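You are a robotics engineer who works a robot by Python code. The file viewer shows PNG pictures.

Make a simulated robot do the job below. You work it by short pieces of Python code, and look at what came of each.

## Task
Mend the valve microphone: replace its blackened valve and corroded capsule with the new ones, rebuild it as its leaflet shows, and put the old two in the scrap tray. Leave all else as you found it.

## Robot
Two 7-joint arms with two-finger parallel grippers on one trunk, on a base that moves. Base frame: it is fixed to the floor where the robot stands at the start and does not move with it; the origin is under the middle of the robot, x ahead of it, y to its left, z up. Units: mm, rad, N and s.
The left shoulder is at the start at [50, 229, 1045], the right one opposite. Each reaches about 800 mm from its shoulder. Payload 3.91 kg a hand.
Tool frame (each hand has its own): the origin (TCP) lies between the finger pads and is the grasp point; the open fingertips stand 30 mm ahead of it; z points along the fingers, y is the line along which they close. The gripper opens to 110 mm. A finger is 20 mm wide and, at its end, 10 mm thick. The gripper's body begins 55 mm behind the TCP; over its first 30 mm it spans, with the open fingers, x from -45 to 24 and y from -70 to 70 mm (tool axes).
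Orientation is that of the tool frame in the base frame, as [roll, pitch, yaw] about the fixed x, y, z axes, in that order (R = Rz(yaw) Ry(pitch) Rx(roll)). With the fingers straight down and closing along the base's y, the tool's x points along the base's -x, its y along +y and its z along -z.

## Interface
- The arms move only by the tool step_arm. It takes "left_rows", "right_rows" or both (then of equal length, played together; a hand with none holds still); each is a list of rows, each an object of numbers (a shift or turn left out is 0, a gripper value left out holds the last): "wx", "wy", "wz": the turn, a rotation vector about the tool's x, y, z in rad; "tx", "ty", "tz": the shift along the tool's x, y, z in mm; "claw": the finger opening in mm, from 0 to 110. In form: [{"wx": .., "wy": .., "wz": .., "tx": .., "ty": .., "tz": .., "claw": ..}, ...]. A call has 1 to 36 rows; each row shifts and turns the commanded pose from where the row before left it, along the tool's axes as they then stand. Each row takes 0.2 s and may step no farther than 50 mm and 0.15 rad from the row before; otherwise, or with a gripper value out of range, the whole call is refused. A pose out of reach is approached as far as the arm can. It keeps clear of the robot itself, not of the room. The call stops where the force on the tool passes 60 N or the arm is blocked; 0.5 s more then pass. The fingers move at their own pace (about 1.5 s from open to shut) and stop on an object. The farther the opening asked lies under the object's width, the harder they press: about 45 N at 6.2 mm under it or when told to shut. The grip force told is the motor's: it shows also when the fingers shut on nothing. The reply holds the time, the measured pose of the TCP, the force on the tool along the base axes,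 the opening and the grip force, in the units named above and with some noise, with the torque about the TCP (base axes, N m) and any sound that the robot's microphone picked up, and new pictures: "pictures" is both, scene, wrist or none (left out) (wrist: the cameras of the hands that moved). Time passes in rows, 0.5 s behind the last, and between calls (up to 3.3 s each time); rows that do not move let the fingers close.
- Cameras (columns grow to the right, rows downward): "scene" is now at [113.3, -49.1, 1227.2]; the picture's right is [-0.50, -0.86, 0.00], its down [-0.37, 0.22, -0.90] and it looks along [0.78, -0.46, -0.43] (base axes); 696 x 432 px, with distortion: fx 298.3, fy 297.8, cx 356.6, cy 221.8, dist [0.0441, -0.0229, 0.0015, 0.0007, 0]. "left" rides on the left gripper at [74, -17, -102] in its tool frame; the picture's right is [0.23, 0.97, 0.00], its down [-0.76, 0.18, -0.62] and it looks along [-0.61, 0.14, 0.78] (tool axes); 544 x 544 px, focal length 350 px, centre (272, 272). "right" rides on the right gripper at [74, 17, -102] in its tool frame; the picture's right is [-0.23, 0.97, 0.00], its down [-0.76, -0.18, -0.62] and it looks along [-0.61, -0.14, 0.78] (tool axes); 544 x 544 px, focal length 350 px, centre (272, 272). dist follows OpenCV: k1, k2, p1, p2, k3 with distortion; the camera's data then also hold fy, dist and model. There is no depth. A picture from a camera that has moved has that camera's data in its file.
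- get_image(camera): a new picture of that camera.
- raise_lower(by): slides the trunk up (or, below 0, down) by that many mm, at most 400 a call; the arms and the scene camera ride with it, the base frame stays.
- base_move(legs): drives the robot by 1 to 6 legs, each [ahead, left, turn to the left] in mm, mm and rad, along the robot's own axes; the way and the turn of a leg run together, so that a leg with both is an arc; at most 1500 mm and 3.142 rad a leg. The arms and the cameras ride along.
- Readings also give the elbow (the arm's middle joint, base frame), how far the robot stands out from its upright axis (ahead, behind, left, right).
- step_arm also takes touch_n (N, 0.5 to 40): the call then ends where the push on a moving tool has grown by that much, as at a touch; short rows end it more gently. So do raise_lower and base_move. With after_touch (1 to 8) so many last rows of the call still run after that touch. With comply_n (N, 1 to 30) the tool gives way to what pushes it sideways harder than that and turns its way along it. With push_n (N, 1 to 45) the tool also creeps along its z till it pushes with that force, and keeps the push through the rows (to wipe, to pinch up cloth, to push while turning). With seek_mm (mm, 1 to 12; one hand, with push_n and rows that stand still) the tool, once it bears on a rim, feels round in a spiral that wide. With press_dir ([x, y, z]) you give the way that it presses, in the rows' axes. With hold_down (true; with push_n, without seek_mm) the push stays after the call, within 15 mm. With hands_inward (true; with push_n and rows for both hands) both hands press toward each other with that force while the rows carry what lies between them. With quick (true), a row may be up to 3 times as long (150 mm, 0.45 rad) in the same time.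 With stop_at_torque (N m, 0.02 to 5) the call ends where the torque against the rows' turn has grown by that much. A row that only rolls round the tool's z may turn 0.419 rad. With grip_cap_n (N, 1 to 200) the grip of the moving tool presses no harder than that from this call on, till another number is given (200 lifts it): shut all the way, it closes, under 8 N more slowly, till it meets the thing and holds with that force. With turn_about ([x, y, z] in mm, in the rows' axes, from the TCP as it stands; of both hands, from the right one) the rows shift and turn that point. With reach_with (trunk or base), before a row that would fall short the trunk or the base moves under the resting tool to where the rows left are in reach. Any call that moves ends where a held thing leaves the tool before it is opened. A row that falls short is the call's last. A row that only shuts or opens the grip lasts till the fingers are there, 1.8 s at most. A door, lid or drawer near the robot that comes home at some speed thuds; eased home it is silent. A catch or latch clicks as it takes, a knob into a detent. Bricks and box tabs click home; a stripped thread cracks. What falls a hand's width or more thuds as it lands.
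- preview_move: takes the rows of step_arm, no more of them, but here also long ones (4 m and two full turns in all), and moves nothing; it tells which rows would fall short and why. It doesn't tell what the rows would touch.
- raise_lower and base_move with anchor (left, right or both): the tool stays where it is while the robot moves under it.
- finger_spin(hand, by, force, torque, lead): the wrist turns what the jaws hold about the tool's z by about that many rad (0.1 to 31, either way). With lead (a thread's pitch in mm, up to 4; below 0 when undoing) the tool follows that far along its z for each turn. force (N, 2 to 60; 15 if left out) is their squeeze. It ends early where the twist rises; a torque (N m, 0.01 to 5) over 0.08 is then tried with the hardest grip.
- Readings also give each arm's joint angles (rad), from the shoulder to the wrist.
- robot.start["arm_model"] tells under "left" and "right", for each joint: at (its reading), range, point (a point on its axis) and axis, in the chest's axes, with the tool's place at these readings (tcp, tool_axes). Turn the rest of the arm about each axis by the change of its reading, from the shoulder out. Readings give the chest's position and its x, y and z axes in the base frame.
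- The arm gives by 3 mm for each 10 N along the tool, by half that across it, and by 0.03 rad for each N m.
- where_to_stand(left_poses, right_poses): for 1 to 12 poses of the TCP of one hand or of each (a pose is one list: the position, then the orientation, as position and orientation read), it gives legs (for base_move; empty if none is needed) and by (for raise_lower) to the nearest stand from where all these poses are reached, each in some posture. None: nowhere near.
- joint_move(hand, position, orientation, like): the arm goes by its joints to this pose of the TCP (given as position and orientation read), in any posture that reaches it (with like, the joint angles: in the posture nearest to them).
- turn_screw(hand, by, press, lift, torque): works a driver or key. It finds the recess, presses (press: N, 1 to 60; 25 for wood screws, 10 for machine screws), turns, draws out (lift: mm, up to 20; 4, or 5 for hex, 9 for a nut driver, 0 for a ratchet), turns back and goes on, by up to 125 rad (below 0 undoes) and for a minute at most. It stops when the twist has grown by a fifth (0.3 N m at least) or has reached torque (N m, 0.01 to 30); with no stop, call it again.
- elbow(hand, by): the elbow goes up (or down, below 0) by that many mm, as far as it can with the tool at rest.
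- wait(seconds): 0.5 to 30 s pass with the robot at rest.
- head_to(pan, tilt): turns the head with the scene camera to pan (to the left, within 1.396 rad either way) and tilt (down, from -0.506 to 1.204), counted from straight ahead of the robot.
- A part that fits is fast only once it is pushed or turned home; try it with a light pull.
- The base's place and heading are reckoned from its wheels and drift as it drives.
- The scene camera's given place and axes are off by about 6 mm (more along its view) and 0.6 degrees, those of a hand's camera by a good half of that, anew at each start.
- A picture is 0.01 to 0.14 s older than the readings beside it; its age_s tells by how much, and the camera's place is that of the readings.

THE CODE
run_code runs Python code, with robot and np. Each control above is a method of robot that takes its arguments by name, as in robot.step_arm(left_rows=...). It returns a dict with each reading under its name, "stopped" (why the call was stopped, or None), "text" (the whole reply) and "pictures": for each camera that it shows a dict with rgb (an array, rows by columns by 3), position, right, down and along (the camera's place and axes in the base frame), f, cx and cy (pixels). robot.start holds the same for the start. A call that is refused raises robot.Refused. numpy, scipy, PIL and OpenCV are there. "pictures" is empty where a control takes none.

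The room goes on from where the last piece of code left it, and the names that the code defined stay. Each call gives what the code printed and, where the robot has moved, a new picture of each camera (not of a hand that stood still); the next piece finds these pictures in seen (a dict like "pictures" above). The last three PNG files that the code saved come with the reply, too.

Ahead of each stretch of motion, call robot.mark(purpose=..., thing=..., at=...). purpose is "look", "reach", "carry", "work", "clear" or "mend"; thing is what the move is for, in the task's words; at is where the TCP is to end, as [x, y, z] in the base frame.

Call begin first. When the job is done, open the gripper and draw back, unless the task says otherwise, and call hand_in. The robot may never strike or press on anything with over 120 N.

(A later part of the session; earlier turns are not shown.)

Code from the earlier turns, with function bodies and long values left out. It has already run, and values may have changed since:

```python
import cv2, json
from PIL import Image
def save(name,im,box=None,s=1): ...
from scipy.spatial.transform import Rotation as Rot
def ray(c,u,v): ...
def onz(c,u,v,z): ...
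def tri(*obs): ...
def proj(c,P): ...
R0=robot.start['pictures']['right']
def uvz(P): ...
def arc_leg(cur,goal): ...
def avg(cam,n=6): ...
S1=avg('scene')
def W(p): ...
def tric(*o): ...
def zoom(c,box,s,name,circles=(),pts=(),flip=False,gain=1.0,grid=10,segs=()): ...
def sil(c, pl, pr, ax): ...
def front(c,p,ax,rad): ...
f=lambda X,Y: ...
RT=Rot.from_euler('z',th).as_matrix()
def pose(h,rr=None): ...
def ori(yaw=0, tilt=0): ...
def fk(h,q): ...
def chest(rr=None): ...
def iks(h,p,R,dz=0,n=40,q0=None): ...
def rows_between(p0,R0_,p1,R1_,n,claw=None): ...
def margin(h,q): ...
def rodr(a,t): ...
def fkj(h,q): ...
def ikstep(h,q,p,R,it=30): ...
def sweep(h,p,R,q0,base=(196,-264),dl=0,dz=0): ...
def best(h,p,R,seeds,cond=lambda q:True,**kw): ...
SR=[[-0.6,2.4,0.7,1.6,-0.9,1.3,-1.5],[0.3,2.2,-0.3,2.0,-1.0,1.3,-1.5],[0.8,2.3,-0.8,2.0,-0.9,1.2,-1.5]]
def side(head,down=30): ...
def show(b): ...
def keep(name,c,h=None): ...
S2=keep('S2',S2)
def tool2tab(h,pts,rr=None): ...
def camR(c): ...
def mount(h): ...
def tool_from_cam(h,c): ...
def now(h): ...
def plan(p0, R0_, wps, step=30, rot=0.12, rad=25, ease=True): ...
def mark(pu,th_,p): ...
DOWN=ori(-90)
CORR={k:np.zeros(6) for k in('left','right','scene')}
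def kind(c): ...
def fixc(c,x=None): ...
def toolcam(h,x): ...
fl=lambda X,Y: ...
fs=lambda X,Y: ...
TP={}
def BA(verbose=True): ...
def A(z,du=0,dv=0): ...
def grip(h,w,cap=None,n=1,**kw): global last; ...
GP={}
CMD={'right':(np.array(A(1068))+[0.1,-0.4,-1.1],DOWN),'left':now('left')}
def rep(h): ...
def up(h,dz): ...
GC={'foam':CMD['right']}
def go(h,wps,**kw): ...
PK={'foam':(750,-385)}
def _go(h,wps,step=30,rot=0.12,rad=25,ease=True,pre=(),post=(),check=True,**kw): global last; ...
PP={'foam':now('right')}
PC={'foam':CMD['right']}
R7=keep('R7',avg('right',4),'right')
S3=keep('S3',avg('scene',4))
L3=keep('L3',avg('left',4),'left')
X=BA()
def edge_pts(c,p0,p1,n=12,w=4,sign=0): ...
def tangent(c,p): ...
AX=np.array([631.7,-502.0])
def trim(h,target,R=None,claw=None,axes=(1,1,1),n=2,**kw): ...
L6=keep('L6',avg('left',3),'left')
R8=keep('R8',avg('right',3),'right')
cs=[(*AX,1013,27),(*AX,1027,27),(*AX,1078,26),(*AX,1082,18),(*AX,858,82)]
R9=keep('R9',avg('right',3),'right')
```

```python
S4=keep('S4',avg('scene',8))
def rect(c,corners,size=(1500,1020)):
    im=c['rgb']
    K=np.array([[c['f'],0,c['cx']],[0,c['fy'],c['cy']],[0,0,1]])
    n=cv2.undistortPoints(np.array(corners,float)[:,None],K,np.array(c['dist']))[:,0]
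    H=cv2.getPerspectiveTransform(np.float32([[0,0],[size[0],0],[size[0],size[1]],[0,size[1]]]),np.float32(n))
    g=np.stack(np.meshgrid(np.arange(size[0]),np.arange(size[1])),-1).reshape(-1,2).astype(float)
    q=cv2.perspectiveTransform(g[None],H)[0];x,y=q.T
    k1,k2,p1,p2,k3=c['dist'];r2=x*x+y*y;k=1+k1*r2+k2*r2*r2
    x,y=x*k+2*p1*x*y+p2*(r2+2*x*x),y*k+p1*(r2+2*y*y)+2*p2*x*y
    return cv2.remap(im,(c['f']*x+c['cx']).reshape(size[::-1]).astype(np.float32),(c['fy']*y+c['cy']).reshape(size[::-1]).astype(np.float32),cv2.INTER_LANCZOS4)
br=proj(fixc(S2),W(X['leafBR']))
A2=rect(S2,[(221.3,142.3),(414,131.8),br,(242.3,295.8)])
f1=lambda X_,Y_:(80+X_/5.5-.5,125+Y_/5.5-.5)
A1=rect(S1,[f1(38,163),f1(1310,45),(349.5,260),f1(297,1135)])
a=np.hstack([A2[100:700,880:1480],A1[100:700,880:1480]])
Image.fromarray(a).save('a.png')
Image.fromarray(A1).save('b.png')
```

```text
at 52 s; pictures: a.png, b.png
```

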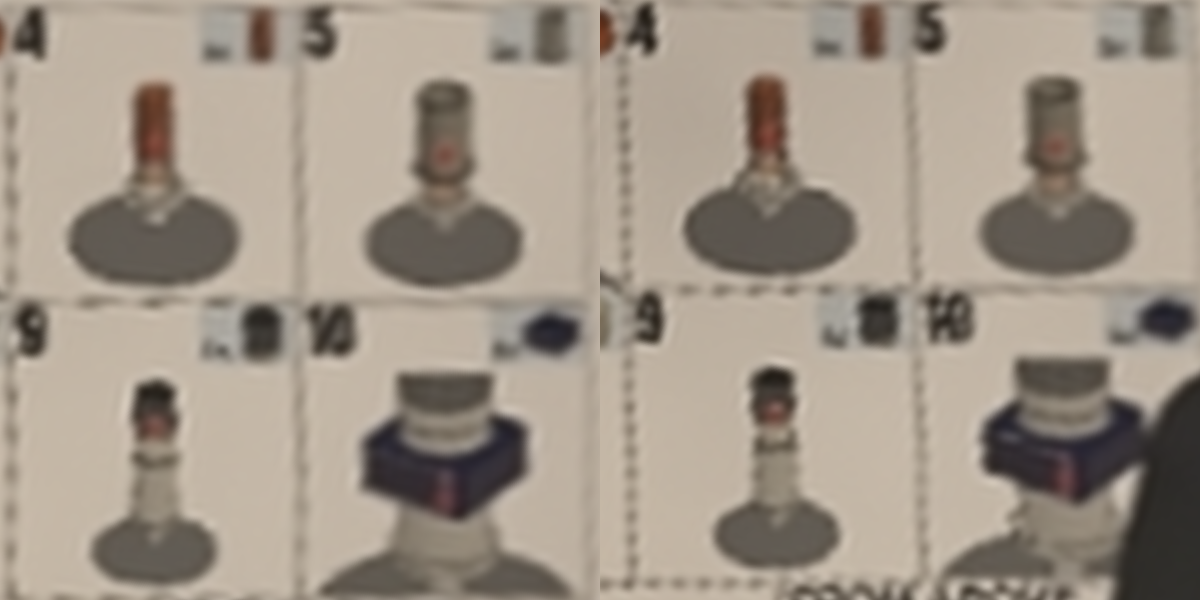

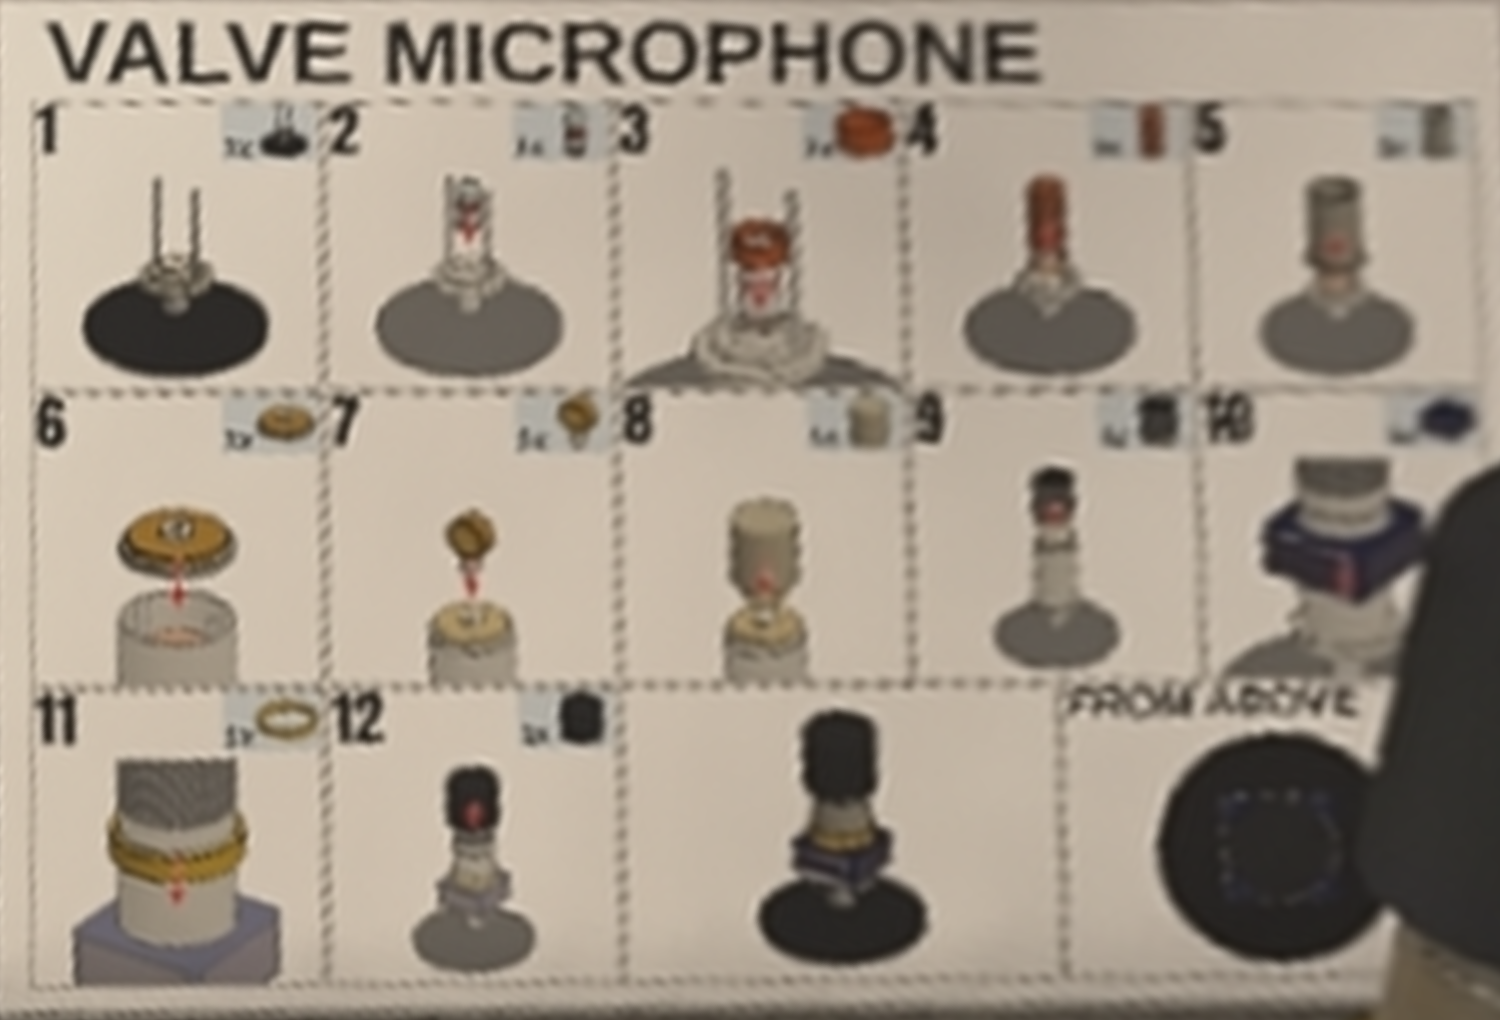

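```python
go('right',[(up('right',9),None,0)],step=1.3,ease=False,touch_n=12,grip_cap_n=25,pre=[dict(claw=0.0)],post=[{},{}])
R10=keep('R10',avg('right',3),'right')
```

```text
right t 53.7 p [ 633.1 -502.  1054.3] rd [ 632.3 -503.4 1053.3] F [-0.1  0.   1.9] T [0.02 0.01 0.  ] w 53.7 g 22.3 elb [ 409. -702. 1212.] chz 1044.7 stop stopped in row 7 (right hand): the force on the tool changed by as much as was asked; the commanded pose now lies on the row's line, as far along as the tool got
   > heard: pop
   > stopped in row 7 (right hand): the force on the tool changed by as much as was asked; the commanded pose now lies on the row's line, as far along as the tool got
at 54 s; pictures: scene
```

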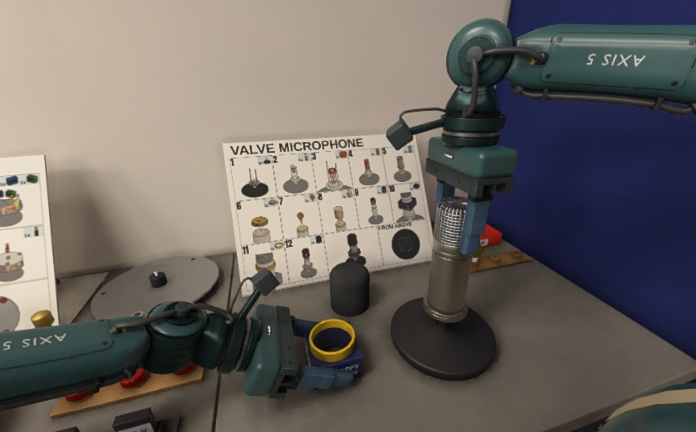

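```python
S5=keep('S5',avg('scene',8))
cs=[(*AX,1013,27),(*AX,920,31),(*AX,858,82)]
a=zoom(fixc(R9),(160,0,385,330),3.2,'a.png',circles=cs,gain=1.3)
b=zoom(fixc(R10),(160,0,385,330),3.2,'a.png',circles=cs,gain=1.3)
Image.fromarray(np.hstack([a,b])).save('a.png')
a=zoom(fixc(S4),(385,185,505,385),5.5,'b.png',gain=1.3)
b=zoom(fixc(S5),(385,185,505,385),5.5,'b.png',gain=1.3)
Image.fromarray(np.hstack([a,b])).save('b.png')
```

```text
at 54 s; pictures: a.png, b.png
```

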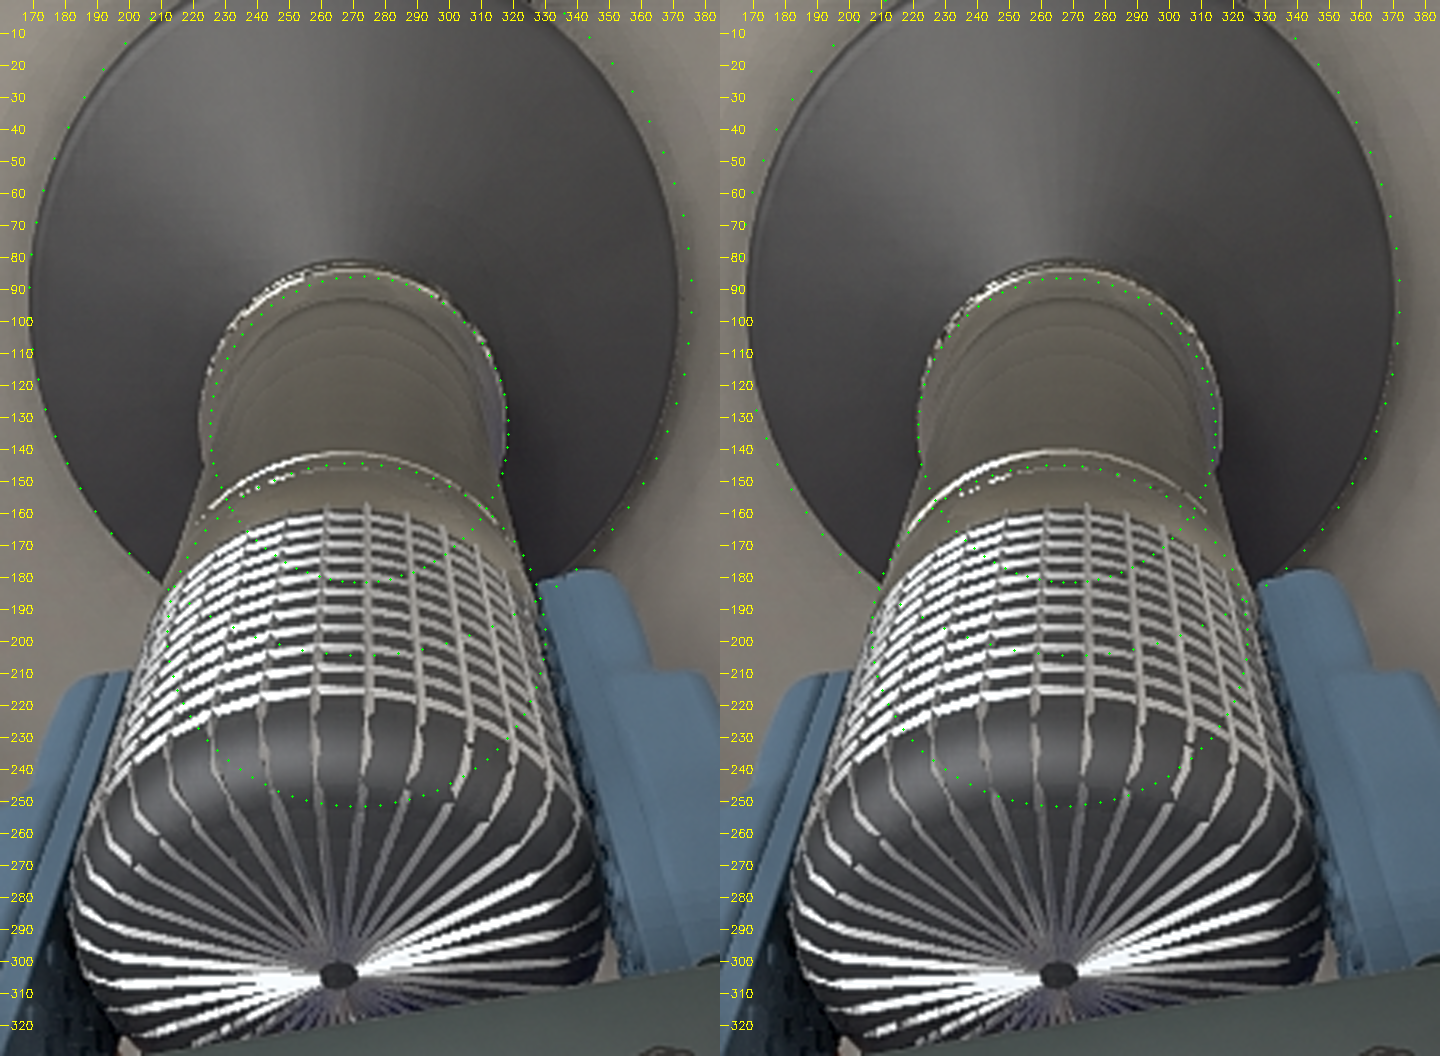

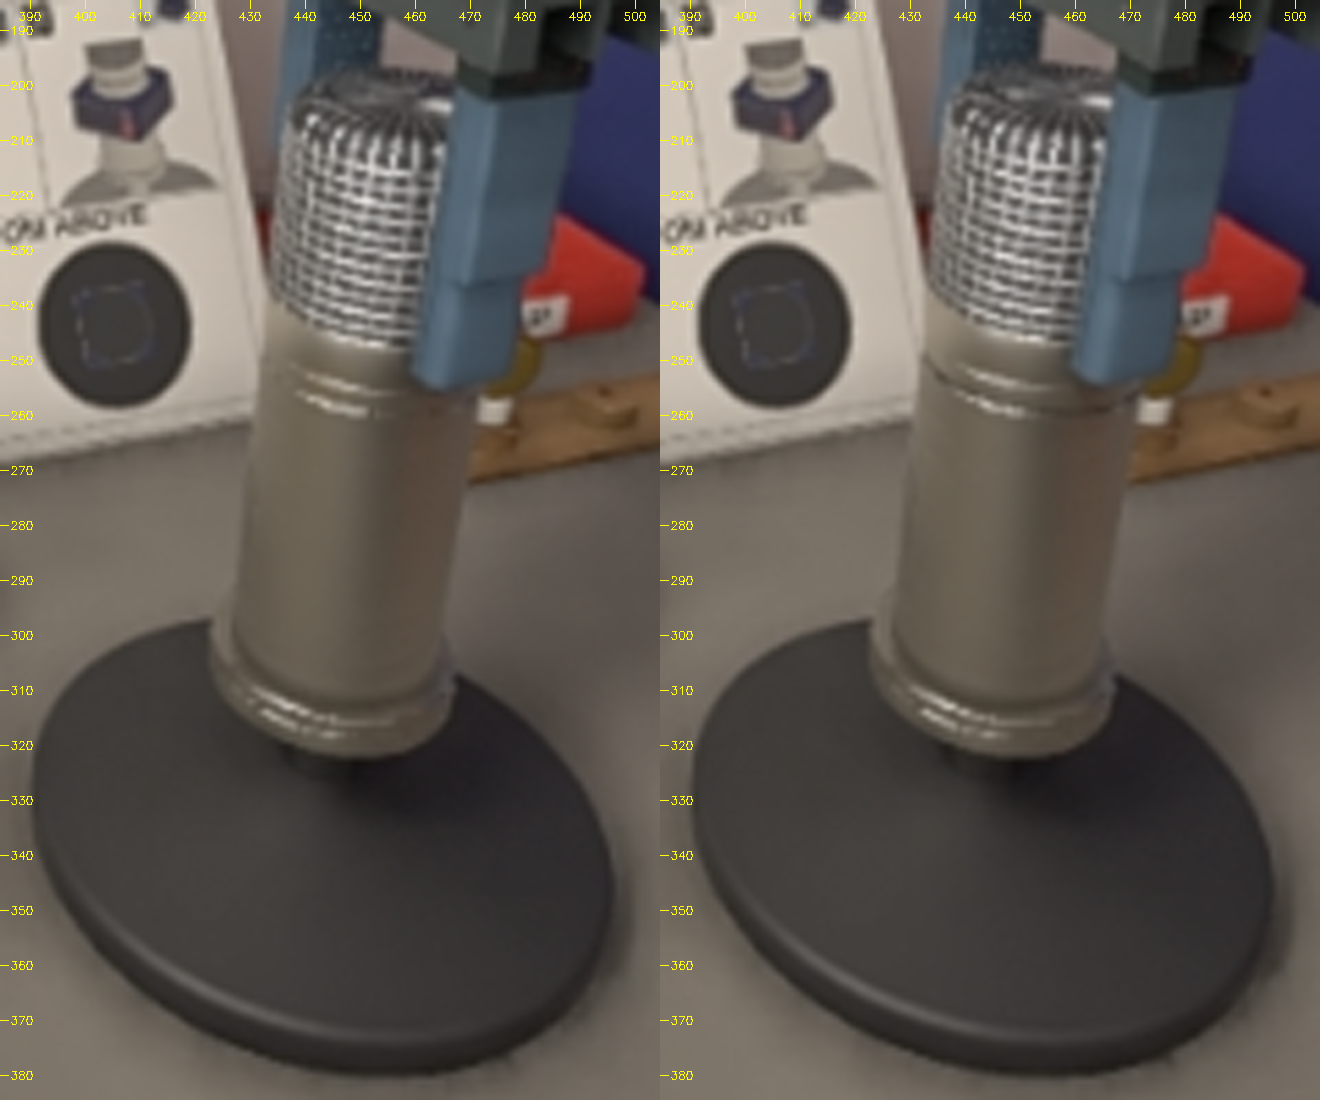

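```python
go('right',[(up('right',12)+[0.8,0,0],)],step=2,ease=False,touch_n=6,post=[{},{}])
R11=keep('R11',avg('right',3),'right');S6=keep('S6',avg('scene',8))
a=zoom(fixc(R11),(160,0,385,330),3.3,'a.png',gain=1.3)
b=zoom(fixc(S6),(405,185,505,340),7,'b.png',gain=1.3)
Image.fromarray(np.hstack([a[:1085],b[:1085]])).save('a.png')
import os;os.remove('b.png')
```

```text
right t 55.8 p [ 633.6 -502.1 1065.6] rd [ 634.6 -502.  1065.4] F [ 0.   1.  -1.9] T [ 0.02  0.01 -0.01] w 53.7 g 22.3 elb [ 406. -696. 1218.] chz 1044.6 stop None
   err [ 1.1 -0.1 -0.7] [-0.22  0.1  -0.06]
at 56 s; pictures: scene, right, a.png
```

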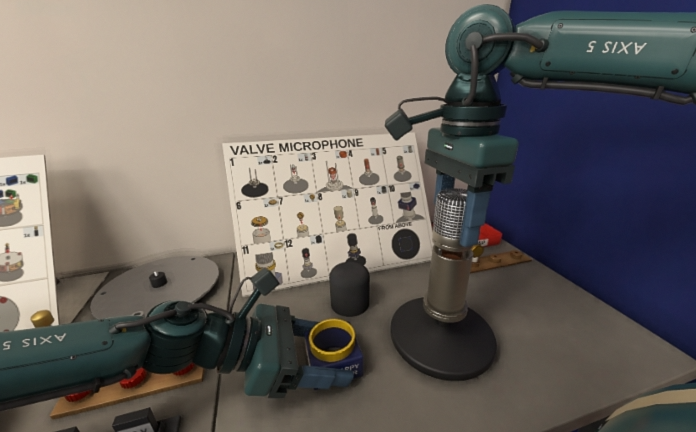

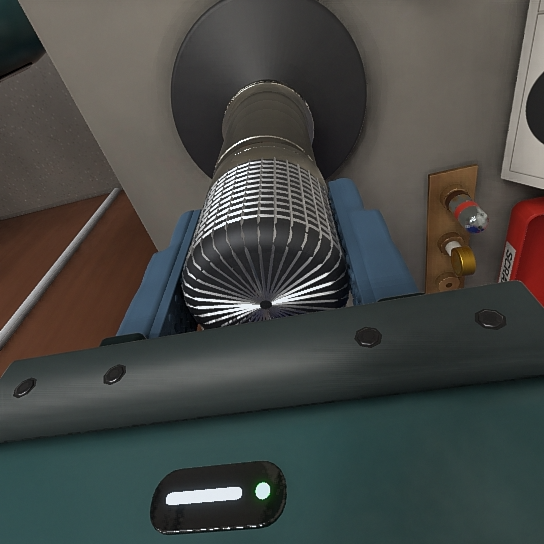

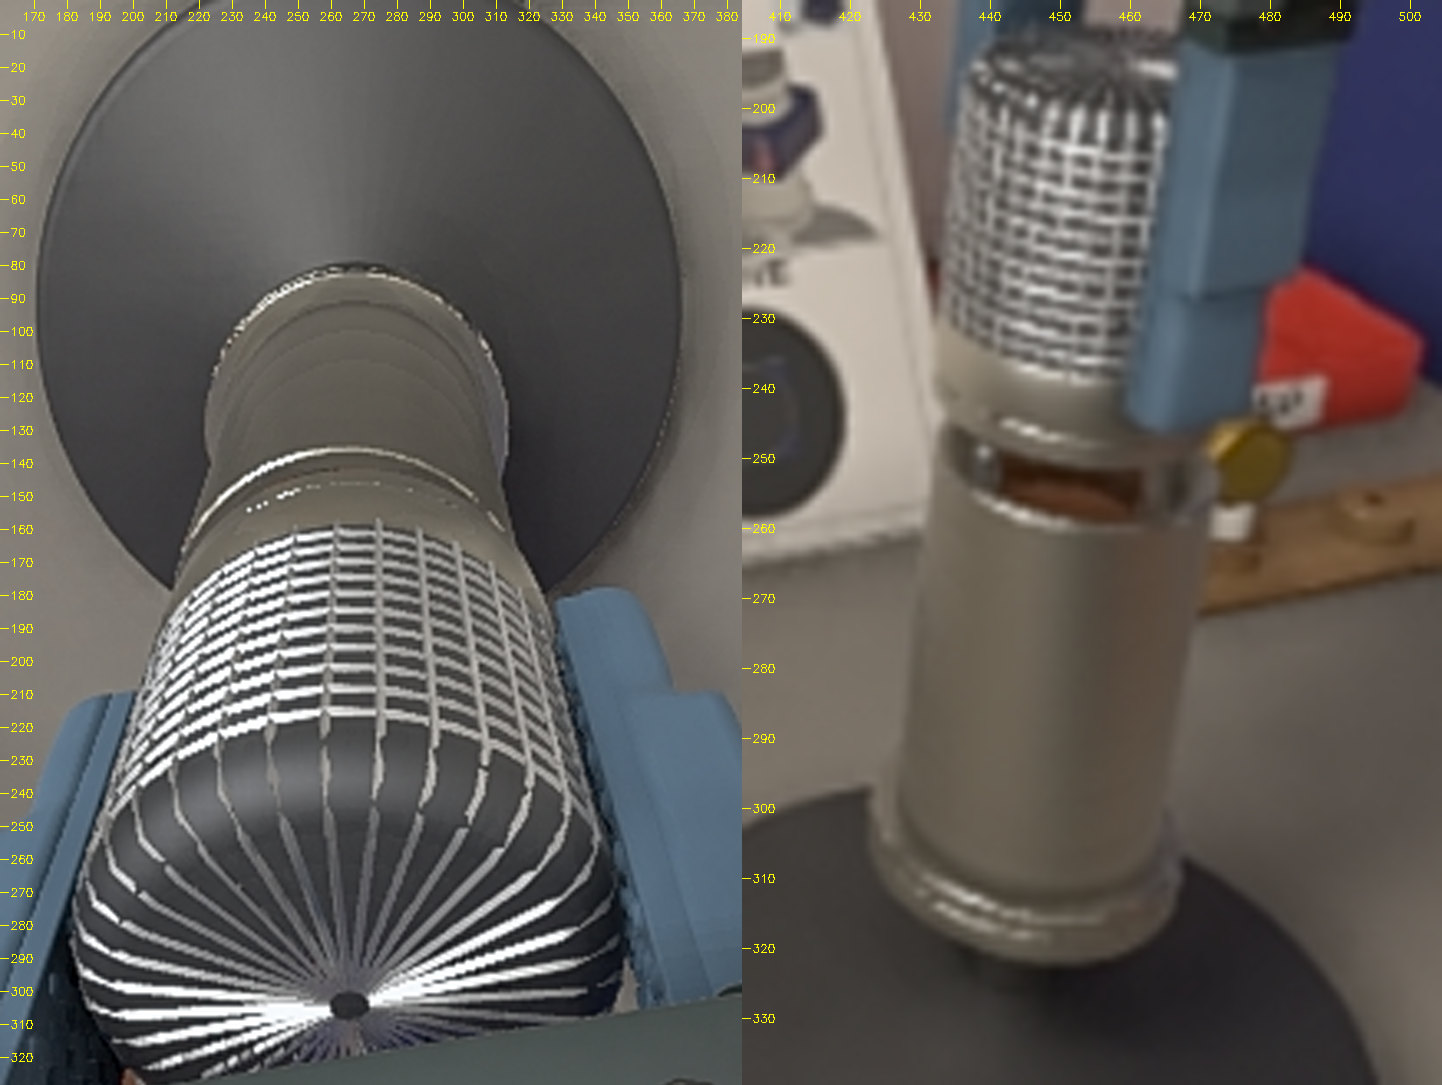

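```python
def camat(h,p,R):
    t,Rm=mount(h);Rc=RT@R@Rm
    return fixc(dict(position=RT@(np.array(p,float)+R@t),right=Rc[:,0],down=Rc[:,1],along=Rc[:,2],f=350,cx=272,cy=272,hand=h))
o=X['leafBR'];ex=(X['frdiv']-X['frBR']);ex/=np.linalg.norm(ex);ey=X['above']-X['frBR'];ey-=ex*(ey@ex);ey/=np.linalg.norm(ey);print(ex,ey)
def onleaf(c,u_,v_):
    p,d=ray(fixc(c),u_,v_);p=uvz(p);d=uvz(d);n=np.cross(ex,ey);return p+d*((o-p)@n)/(d@n)
ST={2:(293,174),3:(332,173),4:(366,167),5:(400,165),6:(259,226),7:(301,221),8:(339,217),9:(372.5,203)}
SP={k:onleaf(S2,*v) for k,v in ST.items()};print(SP)
for p,yw in [((735,-500,1110),-90),((770,-480,1130),-90),((760,-540,1150),-50),((760,-560,1170),-30),((780,-470,1180),-90)]:
    c=camat('right',p,ori(yw));print(p,yw,{k:proj(c,W(P)).round(0).tolist() for k,P in SP.items() if k in(2,4,5,9)})
```

```text
[-0.026  1.     0.013] [0.507 0.002 0.862]
{2: array([ 937.238, -318.772, 1046.238]), 3: array([ 937.119, -400.339, 1041.412]), 4: array([ 942.819, -478.481, 1046.676]), 5: array([ 944.127, -560.578, 1044.245]), 6: array([ 885.465, -240.285,  962.648]), 7: array([ 887.365, -321.817,  961.257]), 8: array([ 888.67 , -401.594,  958.952]), 9: array([ 901.639, -480.759,  976.52 ])}
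(735, -500, 1110) -90 {2: [1614.0, -1635.0], 4: [777.0, 19.0], 5: [675.0, 202.0], 9: [549.0, 37.0]}
(770, -480, 1130) -90 {2: [870.0, -736.0], 4: [617.0, 86.0], 5: [568.0, 226.0], 9: [465.0, 84.0]}
(760, -540, 1150) -50 {2: [928.0, -142.0], 4: [564.0, 197.0], 5: [467.0, 282.0], 9: [468.0, 137.0]}
(760, -560, 1170) -30 {2: [781.0, 82.0], 4: [506.0, 244.0], 5: [412.0, 296.0], 9: [445.0, 173.0]}
(780, -470, 1180) -90 {2: [616.0, -407.0], 4: [531.0, 91.0], 5: [507.0, 206.0], 9: [423.0, 88.0]}
at 56 s; pictures: none, as the robot has not moved
```

```python
def lean(deg,R=DOWN): return Rot.from_euler('y',-deg,degrees=True).as_matrix()@R
P1=(735,-500,1125);Rl=lean(17)
c=camat('right',P1,Rl);print({k:proj(c,W(P)).round(0).tolist() for k,P in SP.items()})
mark('look','leaflet',P1)
go('right',[(up('right',40),DOWN),(P1,Rl)],step=25,rot=0.1,rad=20)
R12=keep('R12',avg('right',6),'right');S7=keep('S7',avg('scene',8))
def rectleaf(c,a0,a1,b0,b1,s=6):
    aa,bb=np.meshgrid(np.arange(a1,a0,-1/s),np.arange(b1,b0,-1/s))
    P=o+aa[...,None]*ex+bb[...,None]*ey;q=proj(fixc(c),P.reshape(-1,3)@RT.T).reshape(*aa.shape,2).astype(np.float32)
    return cv2.remap(c['rgb'],q[...,0],q[...,1],cv2.INTER_LANCZOS4)
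Image.fromarray(rectleaf(R12,0,200,80,270,6)).save('a.png')
zoom(fixc(S7),(405,215,505,340),8,'b.png',gain=1.3);
```

```text
{2: [704.0, -630.0], 3: [593.0, -181.0], 4: [565.0, 27.0], 5: [531.0, 164.0], 6: [376.0, -789.0], 7: [386.0, -333.0], 8: [390.0, -95.0], 9: [422.0, 48.0]}
right t 58.1 p [ 735.5 -501.  1122. ] rd [ 736.1 -501.6 1123.6] F [ 0.4  0.1 -1.7] T [-0.04  0.02  0.04] w 53.7 g 22.2 elb [ 433. -657. 1244.] chz 1044.6 stop None
   err [ 0.5 -1.  -3. ] [-0.22 -0.16  0.02]
at 58 s; pictures: scene, right, a.png, b.png
```

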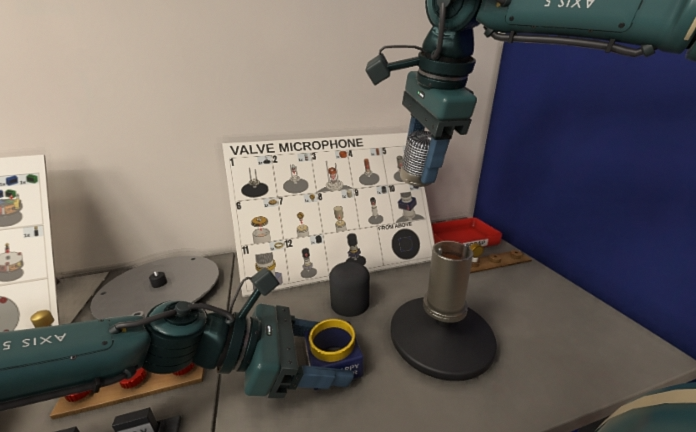

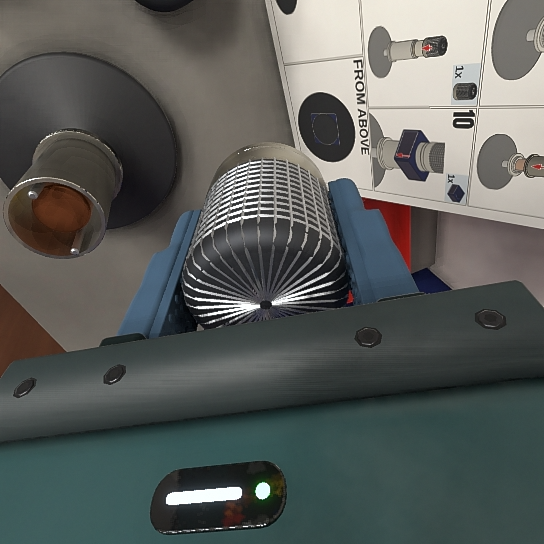

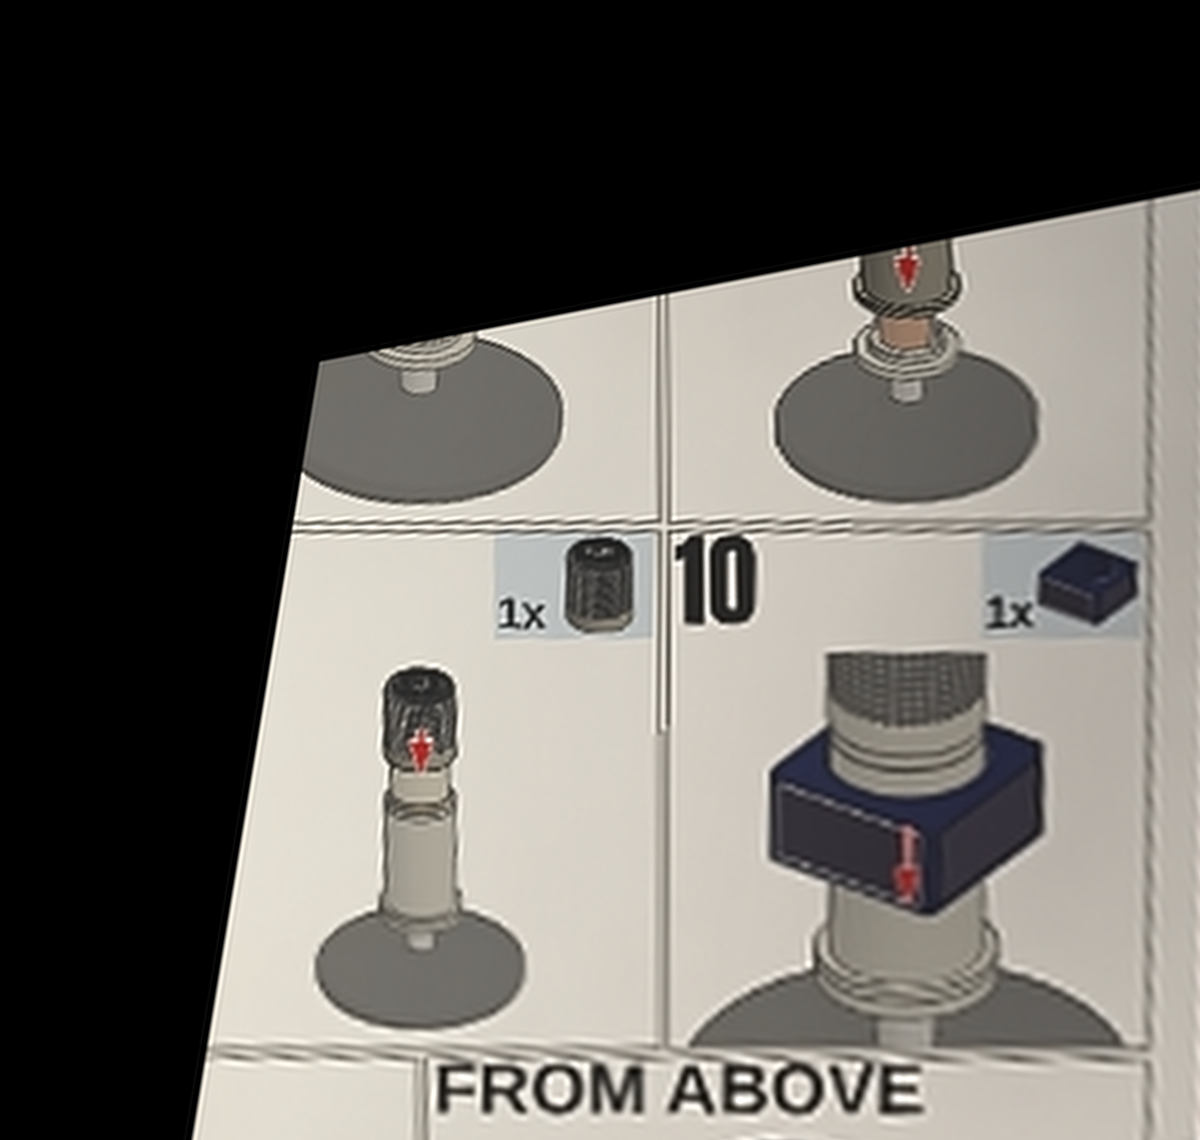

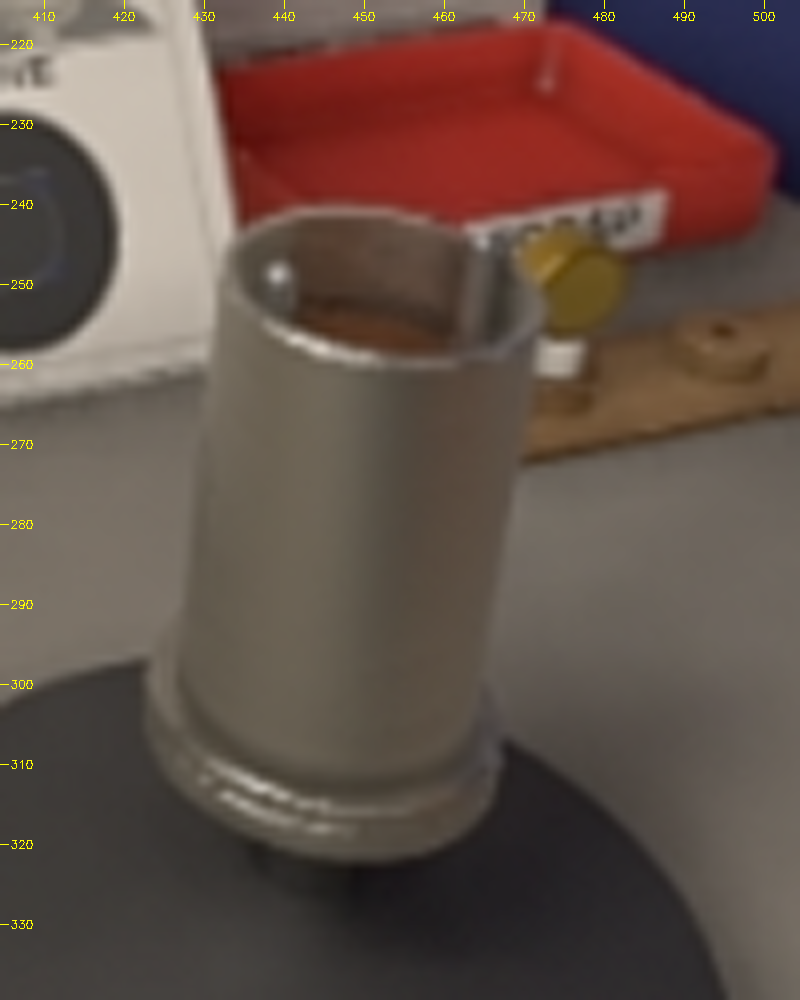

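```python
PK['head']=(690,-722)
mark('carry','microphone head (grille on deck)',(*PK['head'],895))
go('right',[((720,-640,1080),DOWN),((*PK['head'],990),DOWN),((*PK['head'],906),DOWN)],step=28,rad=50)
go('right',[((*PK['head'],885),)],step=1.6,ease=False,touch_n=2.5)
```

```text
right t 61.5 p [ 691.6 -722.5  904.6] rd [ 690.3 -723.9  903.8] F [ 0.3 -0.3 -1.7] T [-0.02  0.04 -0.01] w 53.7 g 22.2 elb [ 394. -757. 1050.] chz 1044.6 stop None
   err [ 1.6 -0.5 -1.4] [-0.14  0.07 -0.  ]
right t 64.2 p [ 689.6 -723.1  892.9] rd [ 690.8 -721.8  892. ] F [ 1.3 -0.6 -2. ] T [-0.02 -0.01 -0.02] w 53.7 g 21.9 elb [ 392. -756. 1043.] chz 1044.6 stop stopped in row 10 (right hand): the force on the tool changed by as much as was asked; the commanded pose now lies on the row's line, as far along as the tool got
   > stopped in row 10 (right hand): the force on the tool changed by as much as was asked; the commanded pose now lies on the row's line, as far along as the tool got
at 64 s; pictures: scene, right
```

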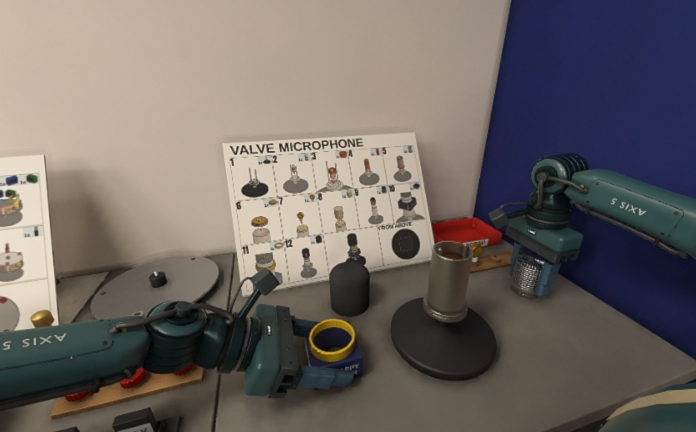

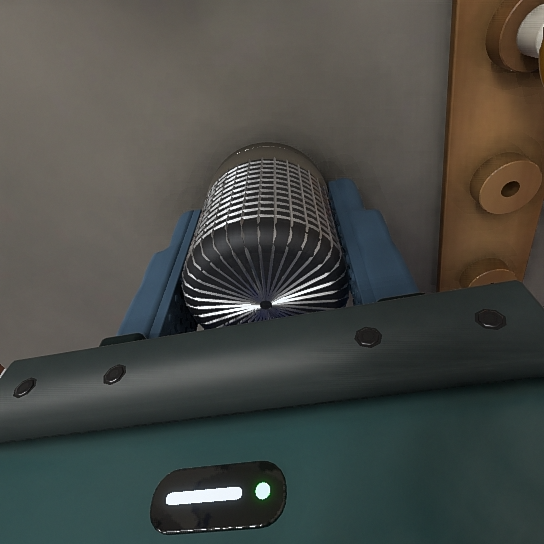

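```python
R13=keep('R13',avg('right',3),'right')
PP['head']=now('right');PC['head']=CMD['right']
mark('clear','microphone head (grille on deck)',(*PK['head'],980))
grip('right',72)
R14=keep('R14',avg('right',3),'right')
mark('reach','body tube',A(995))
go('right',[((*PK['head'],1000),DOWN),((660,-600,1062),DOWN),(A(1062,1,0),DOWN)],step=30,rad=45)
R15=keep('R15',avg('right',4),'right')
zoom(fixc(R15),(190,50,350,260),5.5,'a.png',gain=1.4,circles=[(*AX,1007,27),(*AX,918,32.5)])
zoom(fixc(R12),(0,120,130,270),7,'b.png',gain=1.4,circles=[(*AX,1007,27),(*AX,918,32.5)]);
```

```text
right t 64.7 p [ 689.7 -723.1  892.8] rd [ 691.  -721.9  892. ] F [ 0.2 -0.1  0.3] T [ 0.02 -0.    0.01] w 71.7 g 0.0 elb [ 394. -761. 1045.] chz 1044.7 stop None
right t 67.9 p [ 632.4 -499.9 1062.4] rd [ 632.6 -501.7 1062.8] F [0.2 0.7 0.3] T [-0.02 -0.03 -0.01] w 71.7 g 0.0 elb [ 407. -694. 1222.] chz 1045.1 stop None
   err [-0.3  2.1  0.4] [-0.2   0.01  0.02]
at 68 s; pictures: scene, right, a.png, b.png
```

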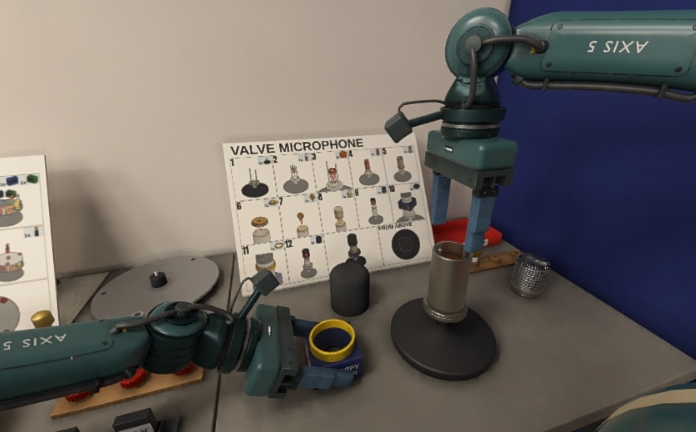

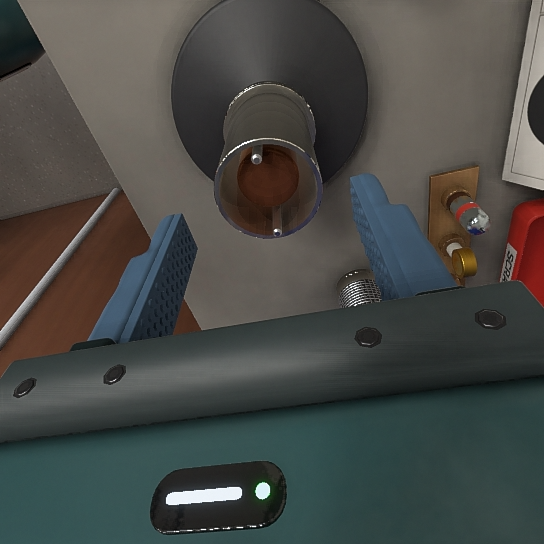

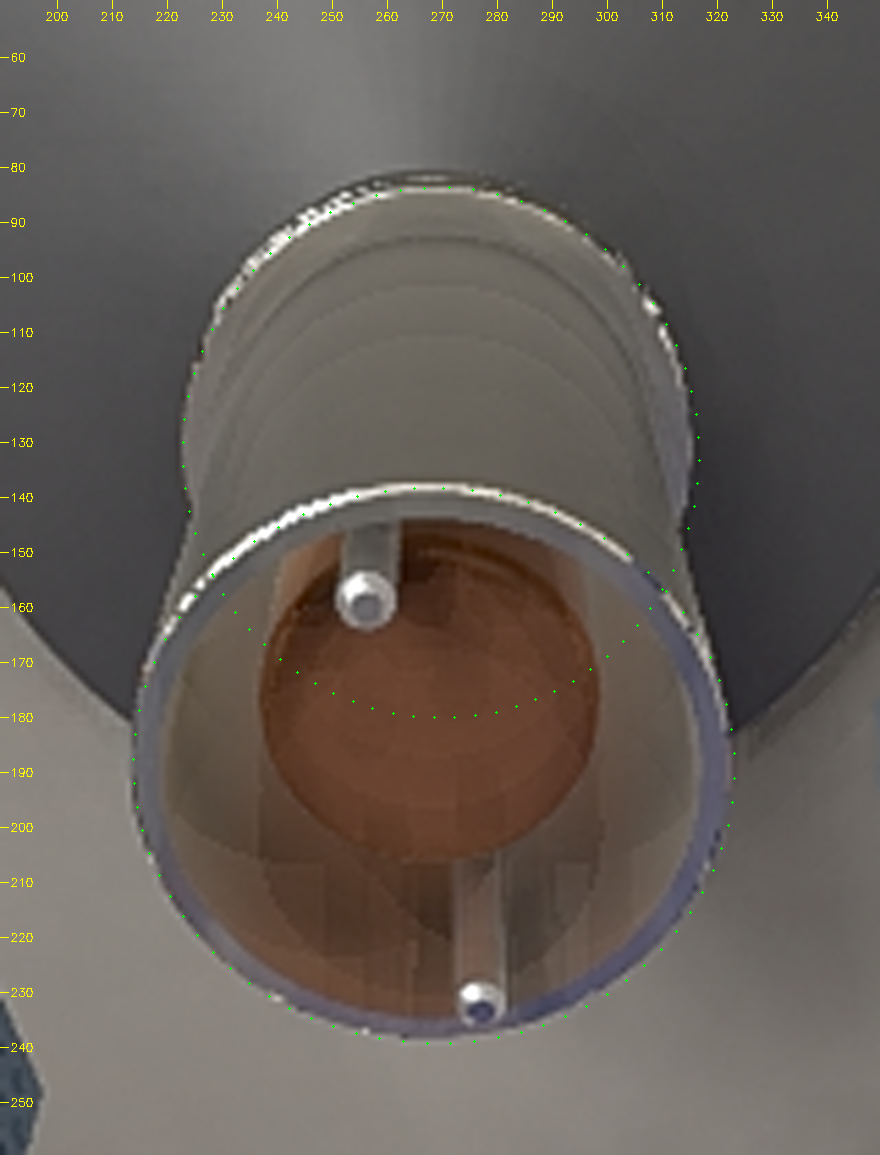

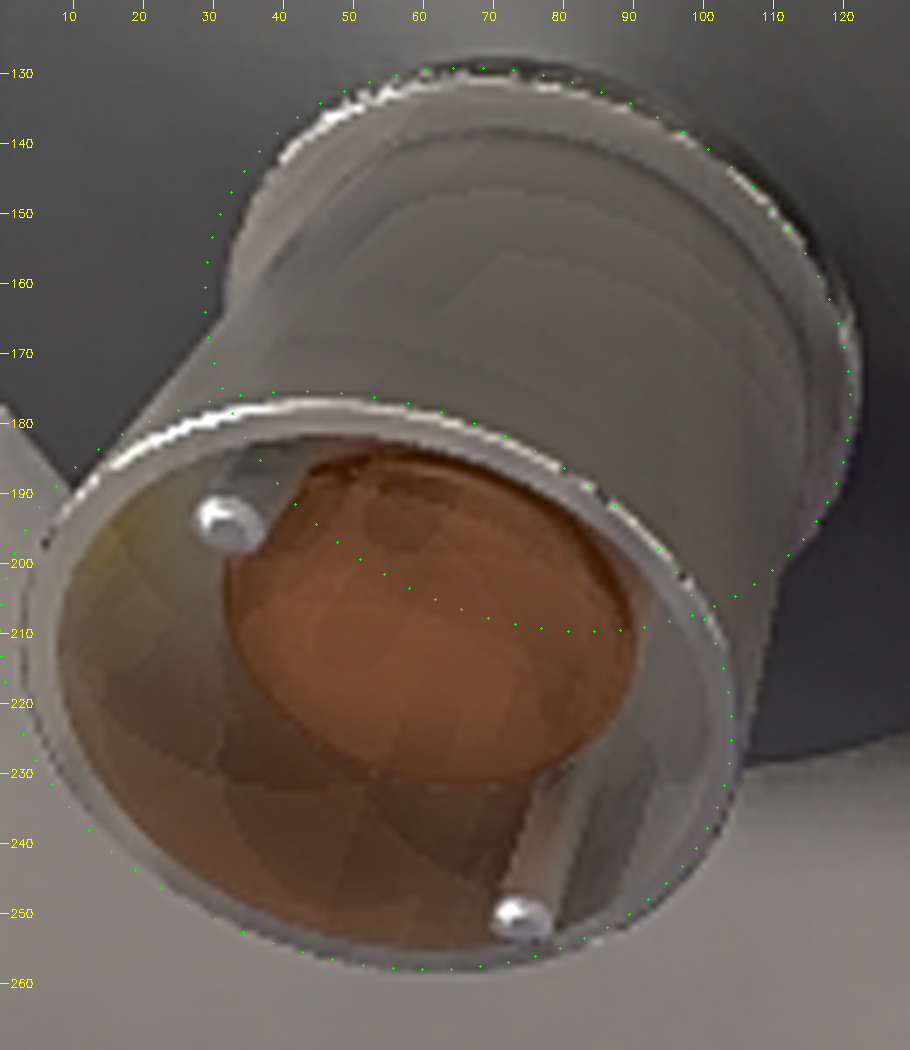

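```python
TP['railL']=[(R15,256.2,159.5),(R12,32,195)]
TP['railR']=[(R15,277.3,233),(R12,74.5,251.3)]
def blob(c,u_,v_,w=12,dark=True):
    g=c['rgb'].astype(float).sum(2)[int(v_)-w:int(v_)+w+1,int(u_)-w:int(u_)+w+1]
    t=(np.median(np.r_[g[0],g[-1],g[:,0],g[:,-1]])+g[w-1:w+2,w-1:w+2].mean())/2;m=(g<t) if dark else (g>t)
    n,l=cv2.connectedComponents(m.astype(np.uint8));m=l==l[w,w];yy,xx=np.nonzero(m);return xx.mean()+int(u_)-w,yy.mean()+int(v_)-w,m.sum()
print(blob(R13,510,188,13))
TP['sock3'].append((R13,*blob(R13,510,188,13)[:2]))
TP['bFR']=[o_ for o_ in TP['bFR'] if o_[0] is not R7]
X=BA(False);print({k:X[k].round(1) for k in('railL','railR','sock3','sock4','bFL','leafBR','vtip','dotL')},CORR)
for k in ('railL','railR','sock3'): print([np.linalg.norm(proj(fixc(c),W(X[k]))-[u,v]).round(1) for c,u,v in TP[k]])
def vline(*obs):
    Am=[];b=[]
    for c,p in obs:
        n,d=tangent(c,p);Am.append(n);b.append(d)
    return np.linalg.lstsq(np.array(Am),np.array(b),rcond=None)[0]
print('pole',vline((L3,(425,68)),(R15,(100,213)),(L6,(415,125))))
R0['hand']='right'
print('panel foot',[uvz(onz(fixc(R0),*p,0)).round() for p in [(213,172),(245,222),(272,262)]])
print('table right edge',[uvz(onz(fixc(R7),*p,848)).round() for p in [(200,281),(300,263),(350,254)]])
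print('tray rim',[uvz(onz(fixc(R7),*p,876)).round() for p in [(360,73),(514,40),(490,226),(378,246)]])
```

```text
(np.float64(509.9765258215963), np.float64(188.6150234741784), np.int64(213))
{'railL': array([ 630.2, -483.7, 1008. ]), 'railR': array([ 631.1, -524.6, 1008.4]), 'sock3': array([ 791.5, -734.8,  860. ]), 'sock4': array([ 791.7, -788.1,  862.2]), 'bFL': array([ 766.7, -595. ,  851.3]), 'leafBR': array([ 832.6, -612. ,  852.1]), 'vtip': array([ 789.5, -620.6,  915.2]), 'dotL': array([ 650.1, -466.3,  939.4])} {'left': array([-1.469, -3.332, -0.731, -0.002, -0.009, -0.002]), 'right': array([ 1.747,  2.12 , -2.347, -0.001, -0.002, -0.   ]), 'scene': array([ 0.115, -0.028, 11.252, -0.001,  0.003,  0.005])}
[np.float64(0.6), np.float64(1.0)]
[np.float64(0.1), np.float64(0.2)]
[np.float64(0.9), np.float64(0.7), np.float64(1.1), np.float64(0.5)]
pole [ 631.96  -439.293]
panel foot [array([ 514., -858.,    0.]), array([ 765., -857.,    0.]), array([1009., -850.,   -0.])]
table right edge [array([ 644., -829.,  848.]), array([ 770., -829.,  848.]), array([ 829., -829.,  848.])]
tray rim [array([ 849., -639.,  876.]), array([ 960., -643.,  876.]), array([ 966., -805.,  876.]), array([ 856., -804.,  876.])]
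at 68 s; pictures: none, as the robot has not moved
```

```python
AX=np.array([631.2,-502.5])
mark('reach','body tube',A(995))
go('right',[(A(995),DOWN,66)],step=18)
p=now('right')[0]
if abs(p[0]-AX[0])>1.0: trim('right',p+0.6*(np.array(A(995))-p),axes=(1,1,0))
grip('right',0,cap=20,n=2)
GP['tube']=now('right');GC['tube']=CMD['right']
R16=keep('R16',avg('right',3),'right')
PK['tube']=(590,-655)
mark('carry','body tube',(*PK['tube'],935))
go('right',[(up('right',12),)],step=2,ease=False,touch_n=5)
```

```text
right t 69.4 p [ 632.5 -501.7  994.6] rd [ 631.4 -502.6  994.9] F [ 0.4  0.4 -0.6] T [ 0.03 -0.01  0.  ] w 65.7 g 0.0 elb [ 414. -708. 1200.] chz 1045.1 stop None
   err [ 1.3  0.8 -0.4] [-0.15  0.07  0.06]
right t 70.3 p [ 631.2 -502.7  994.3] rd [ 630.7 -502.   995. ] F [ 0.4 -0.7  1.2] T [-0.03 -0.    0.02] w 65.7 g 0.0 elb [ 413. -709. 1198.] chz 1045.1 stop None
   err [ 0.8  0.3 -0.7] [-0.14  0.03  0.06]
right t 71.4 p [ 631.1 -502.5  994.3] rd [ 630.5 -501.7  995.1] F [ 0.9  0.4 -0.2] T [ 0.02 -0.04 -0.01] w 53.7 g 18.5 elb [ 413. -709. 1198.] chz 1045.1 stop None
right t 73.1 p [ 630.3 -503.1 1007.9] rd [ 630.2 -502.8 1007.3] F [ 0.1  0.3 -2.1] T [-0.02  0.01  0.  ] w 53.7 g 18.6 elb [ 409. -704. 1201.] chz 1045.1 stop None
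   err [-0.1 -0.1  0.9] [-0.15 -0.08  0.08]
at 73 s; pictures: scene, right
```

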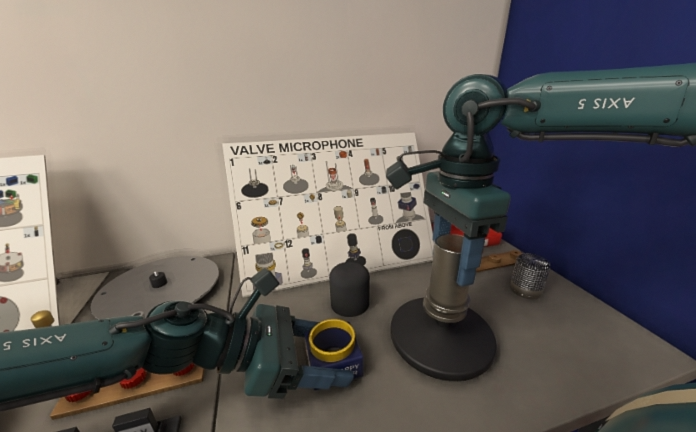

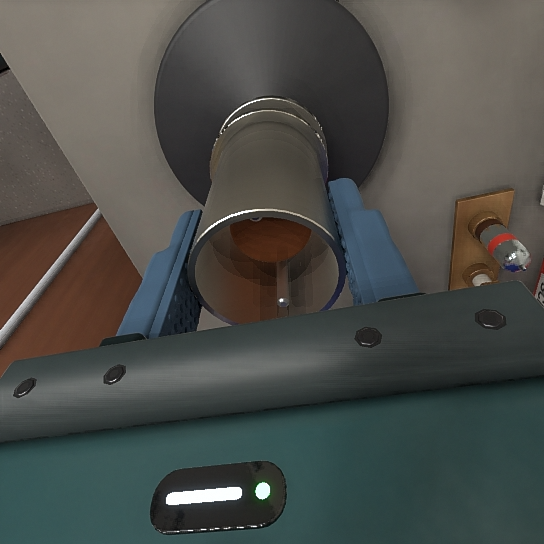

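```python
for p in [(770,-510,935),(695,-630,910),(610,-630,880),(520,-590,880),(520,-420,880)]:
    print(p,best('right',p,DOWN,SR,lambda q:q[1]>1.4,base=(195,-251),dl=14.05,dz=0))
PK['tube']=(768,-505)
mark('carry','body tube',(*PK['tube'],932))
go('right',[(up('right',102)+[0.6,0,0],)],step=10,ease=False,touch_n=5)
R17=keep('R17',avg('right',3),'right')
```

```text
(770, -510, 935) (np.float64(0.33), array([-0.82,  2.23,  0.68,  1.47, -1.1 ,  1.39, -1.01]), array([ 509., -652., 1171.]), (-672, -583))
(695, -630, 910) (np.float64(0.62), array([-0.25,  1.95,  0.1 ,  1.69, -1.22,  1.37, -1.17]), array([ 416., -728., 1152.]), (-747, -605))
(610, -630, 880) (np.float64(0.48), array([ 0.46,  1.92, -0.6 ,  2.03, -1.34,  1.33, -1.07]), array([ 344., -754., 1138.]), (-768, -621))
(520, -590, 880) (np.float64(0.11), array([ 0.65,  2.14, -0.82,  2.41, -1.32,  1.19, -0.93]), array([ 283., -742., 1177.]), (-771, -641))
(520, -420, 880) (np.float64(-0.0), array([-1.15,  1.88,  1.24,  2.52, -1.44,  1.51, -0.1 ]), array([ 471., -716., 1085.]), None)
right t 77.6 p [ 631.  -502.9 1109.3] rd [ 631.  -502.5 1108.4] F [-0.1  0.2 -1.2] T [0.01 0.01 0.01] w 53.7 g 18.1 elb [ 402. -683. 1240.] chz 1044.9 stop None
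   err [0.  0.  0.3] [-0.21 -0.06  0.05]
at 78 s; pictures: scene, right
```

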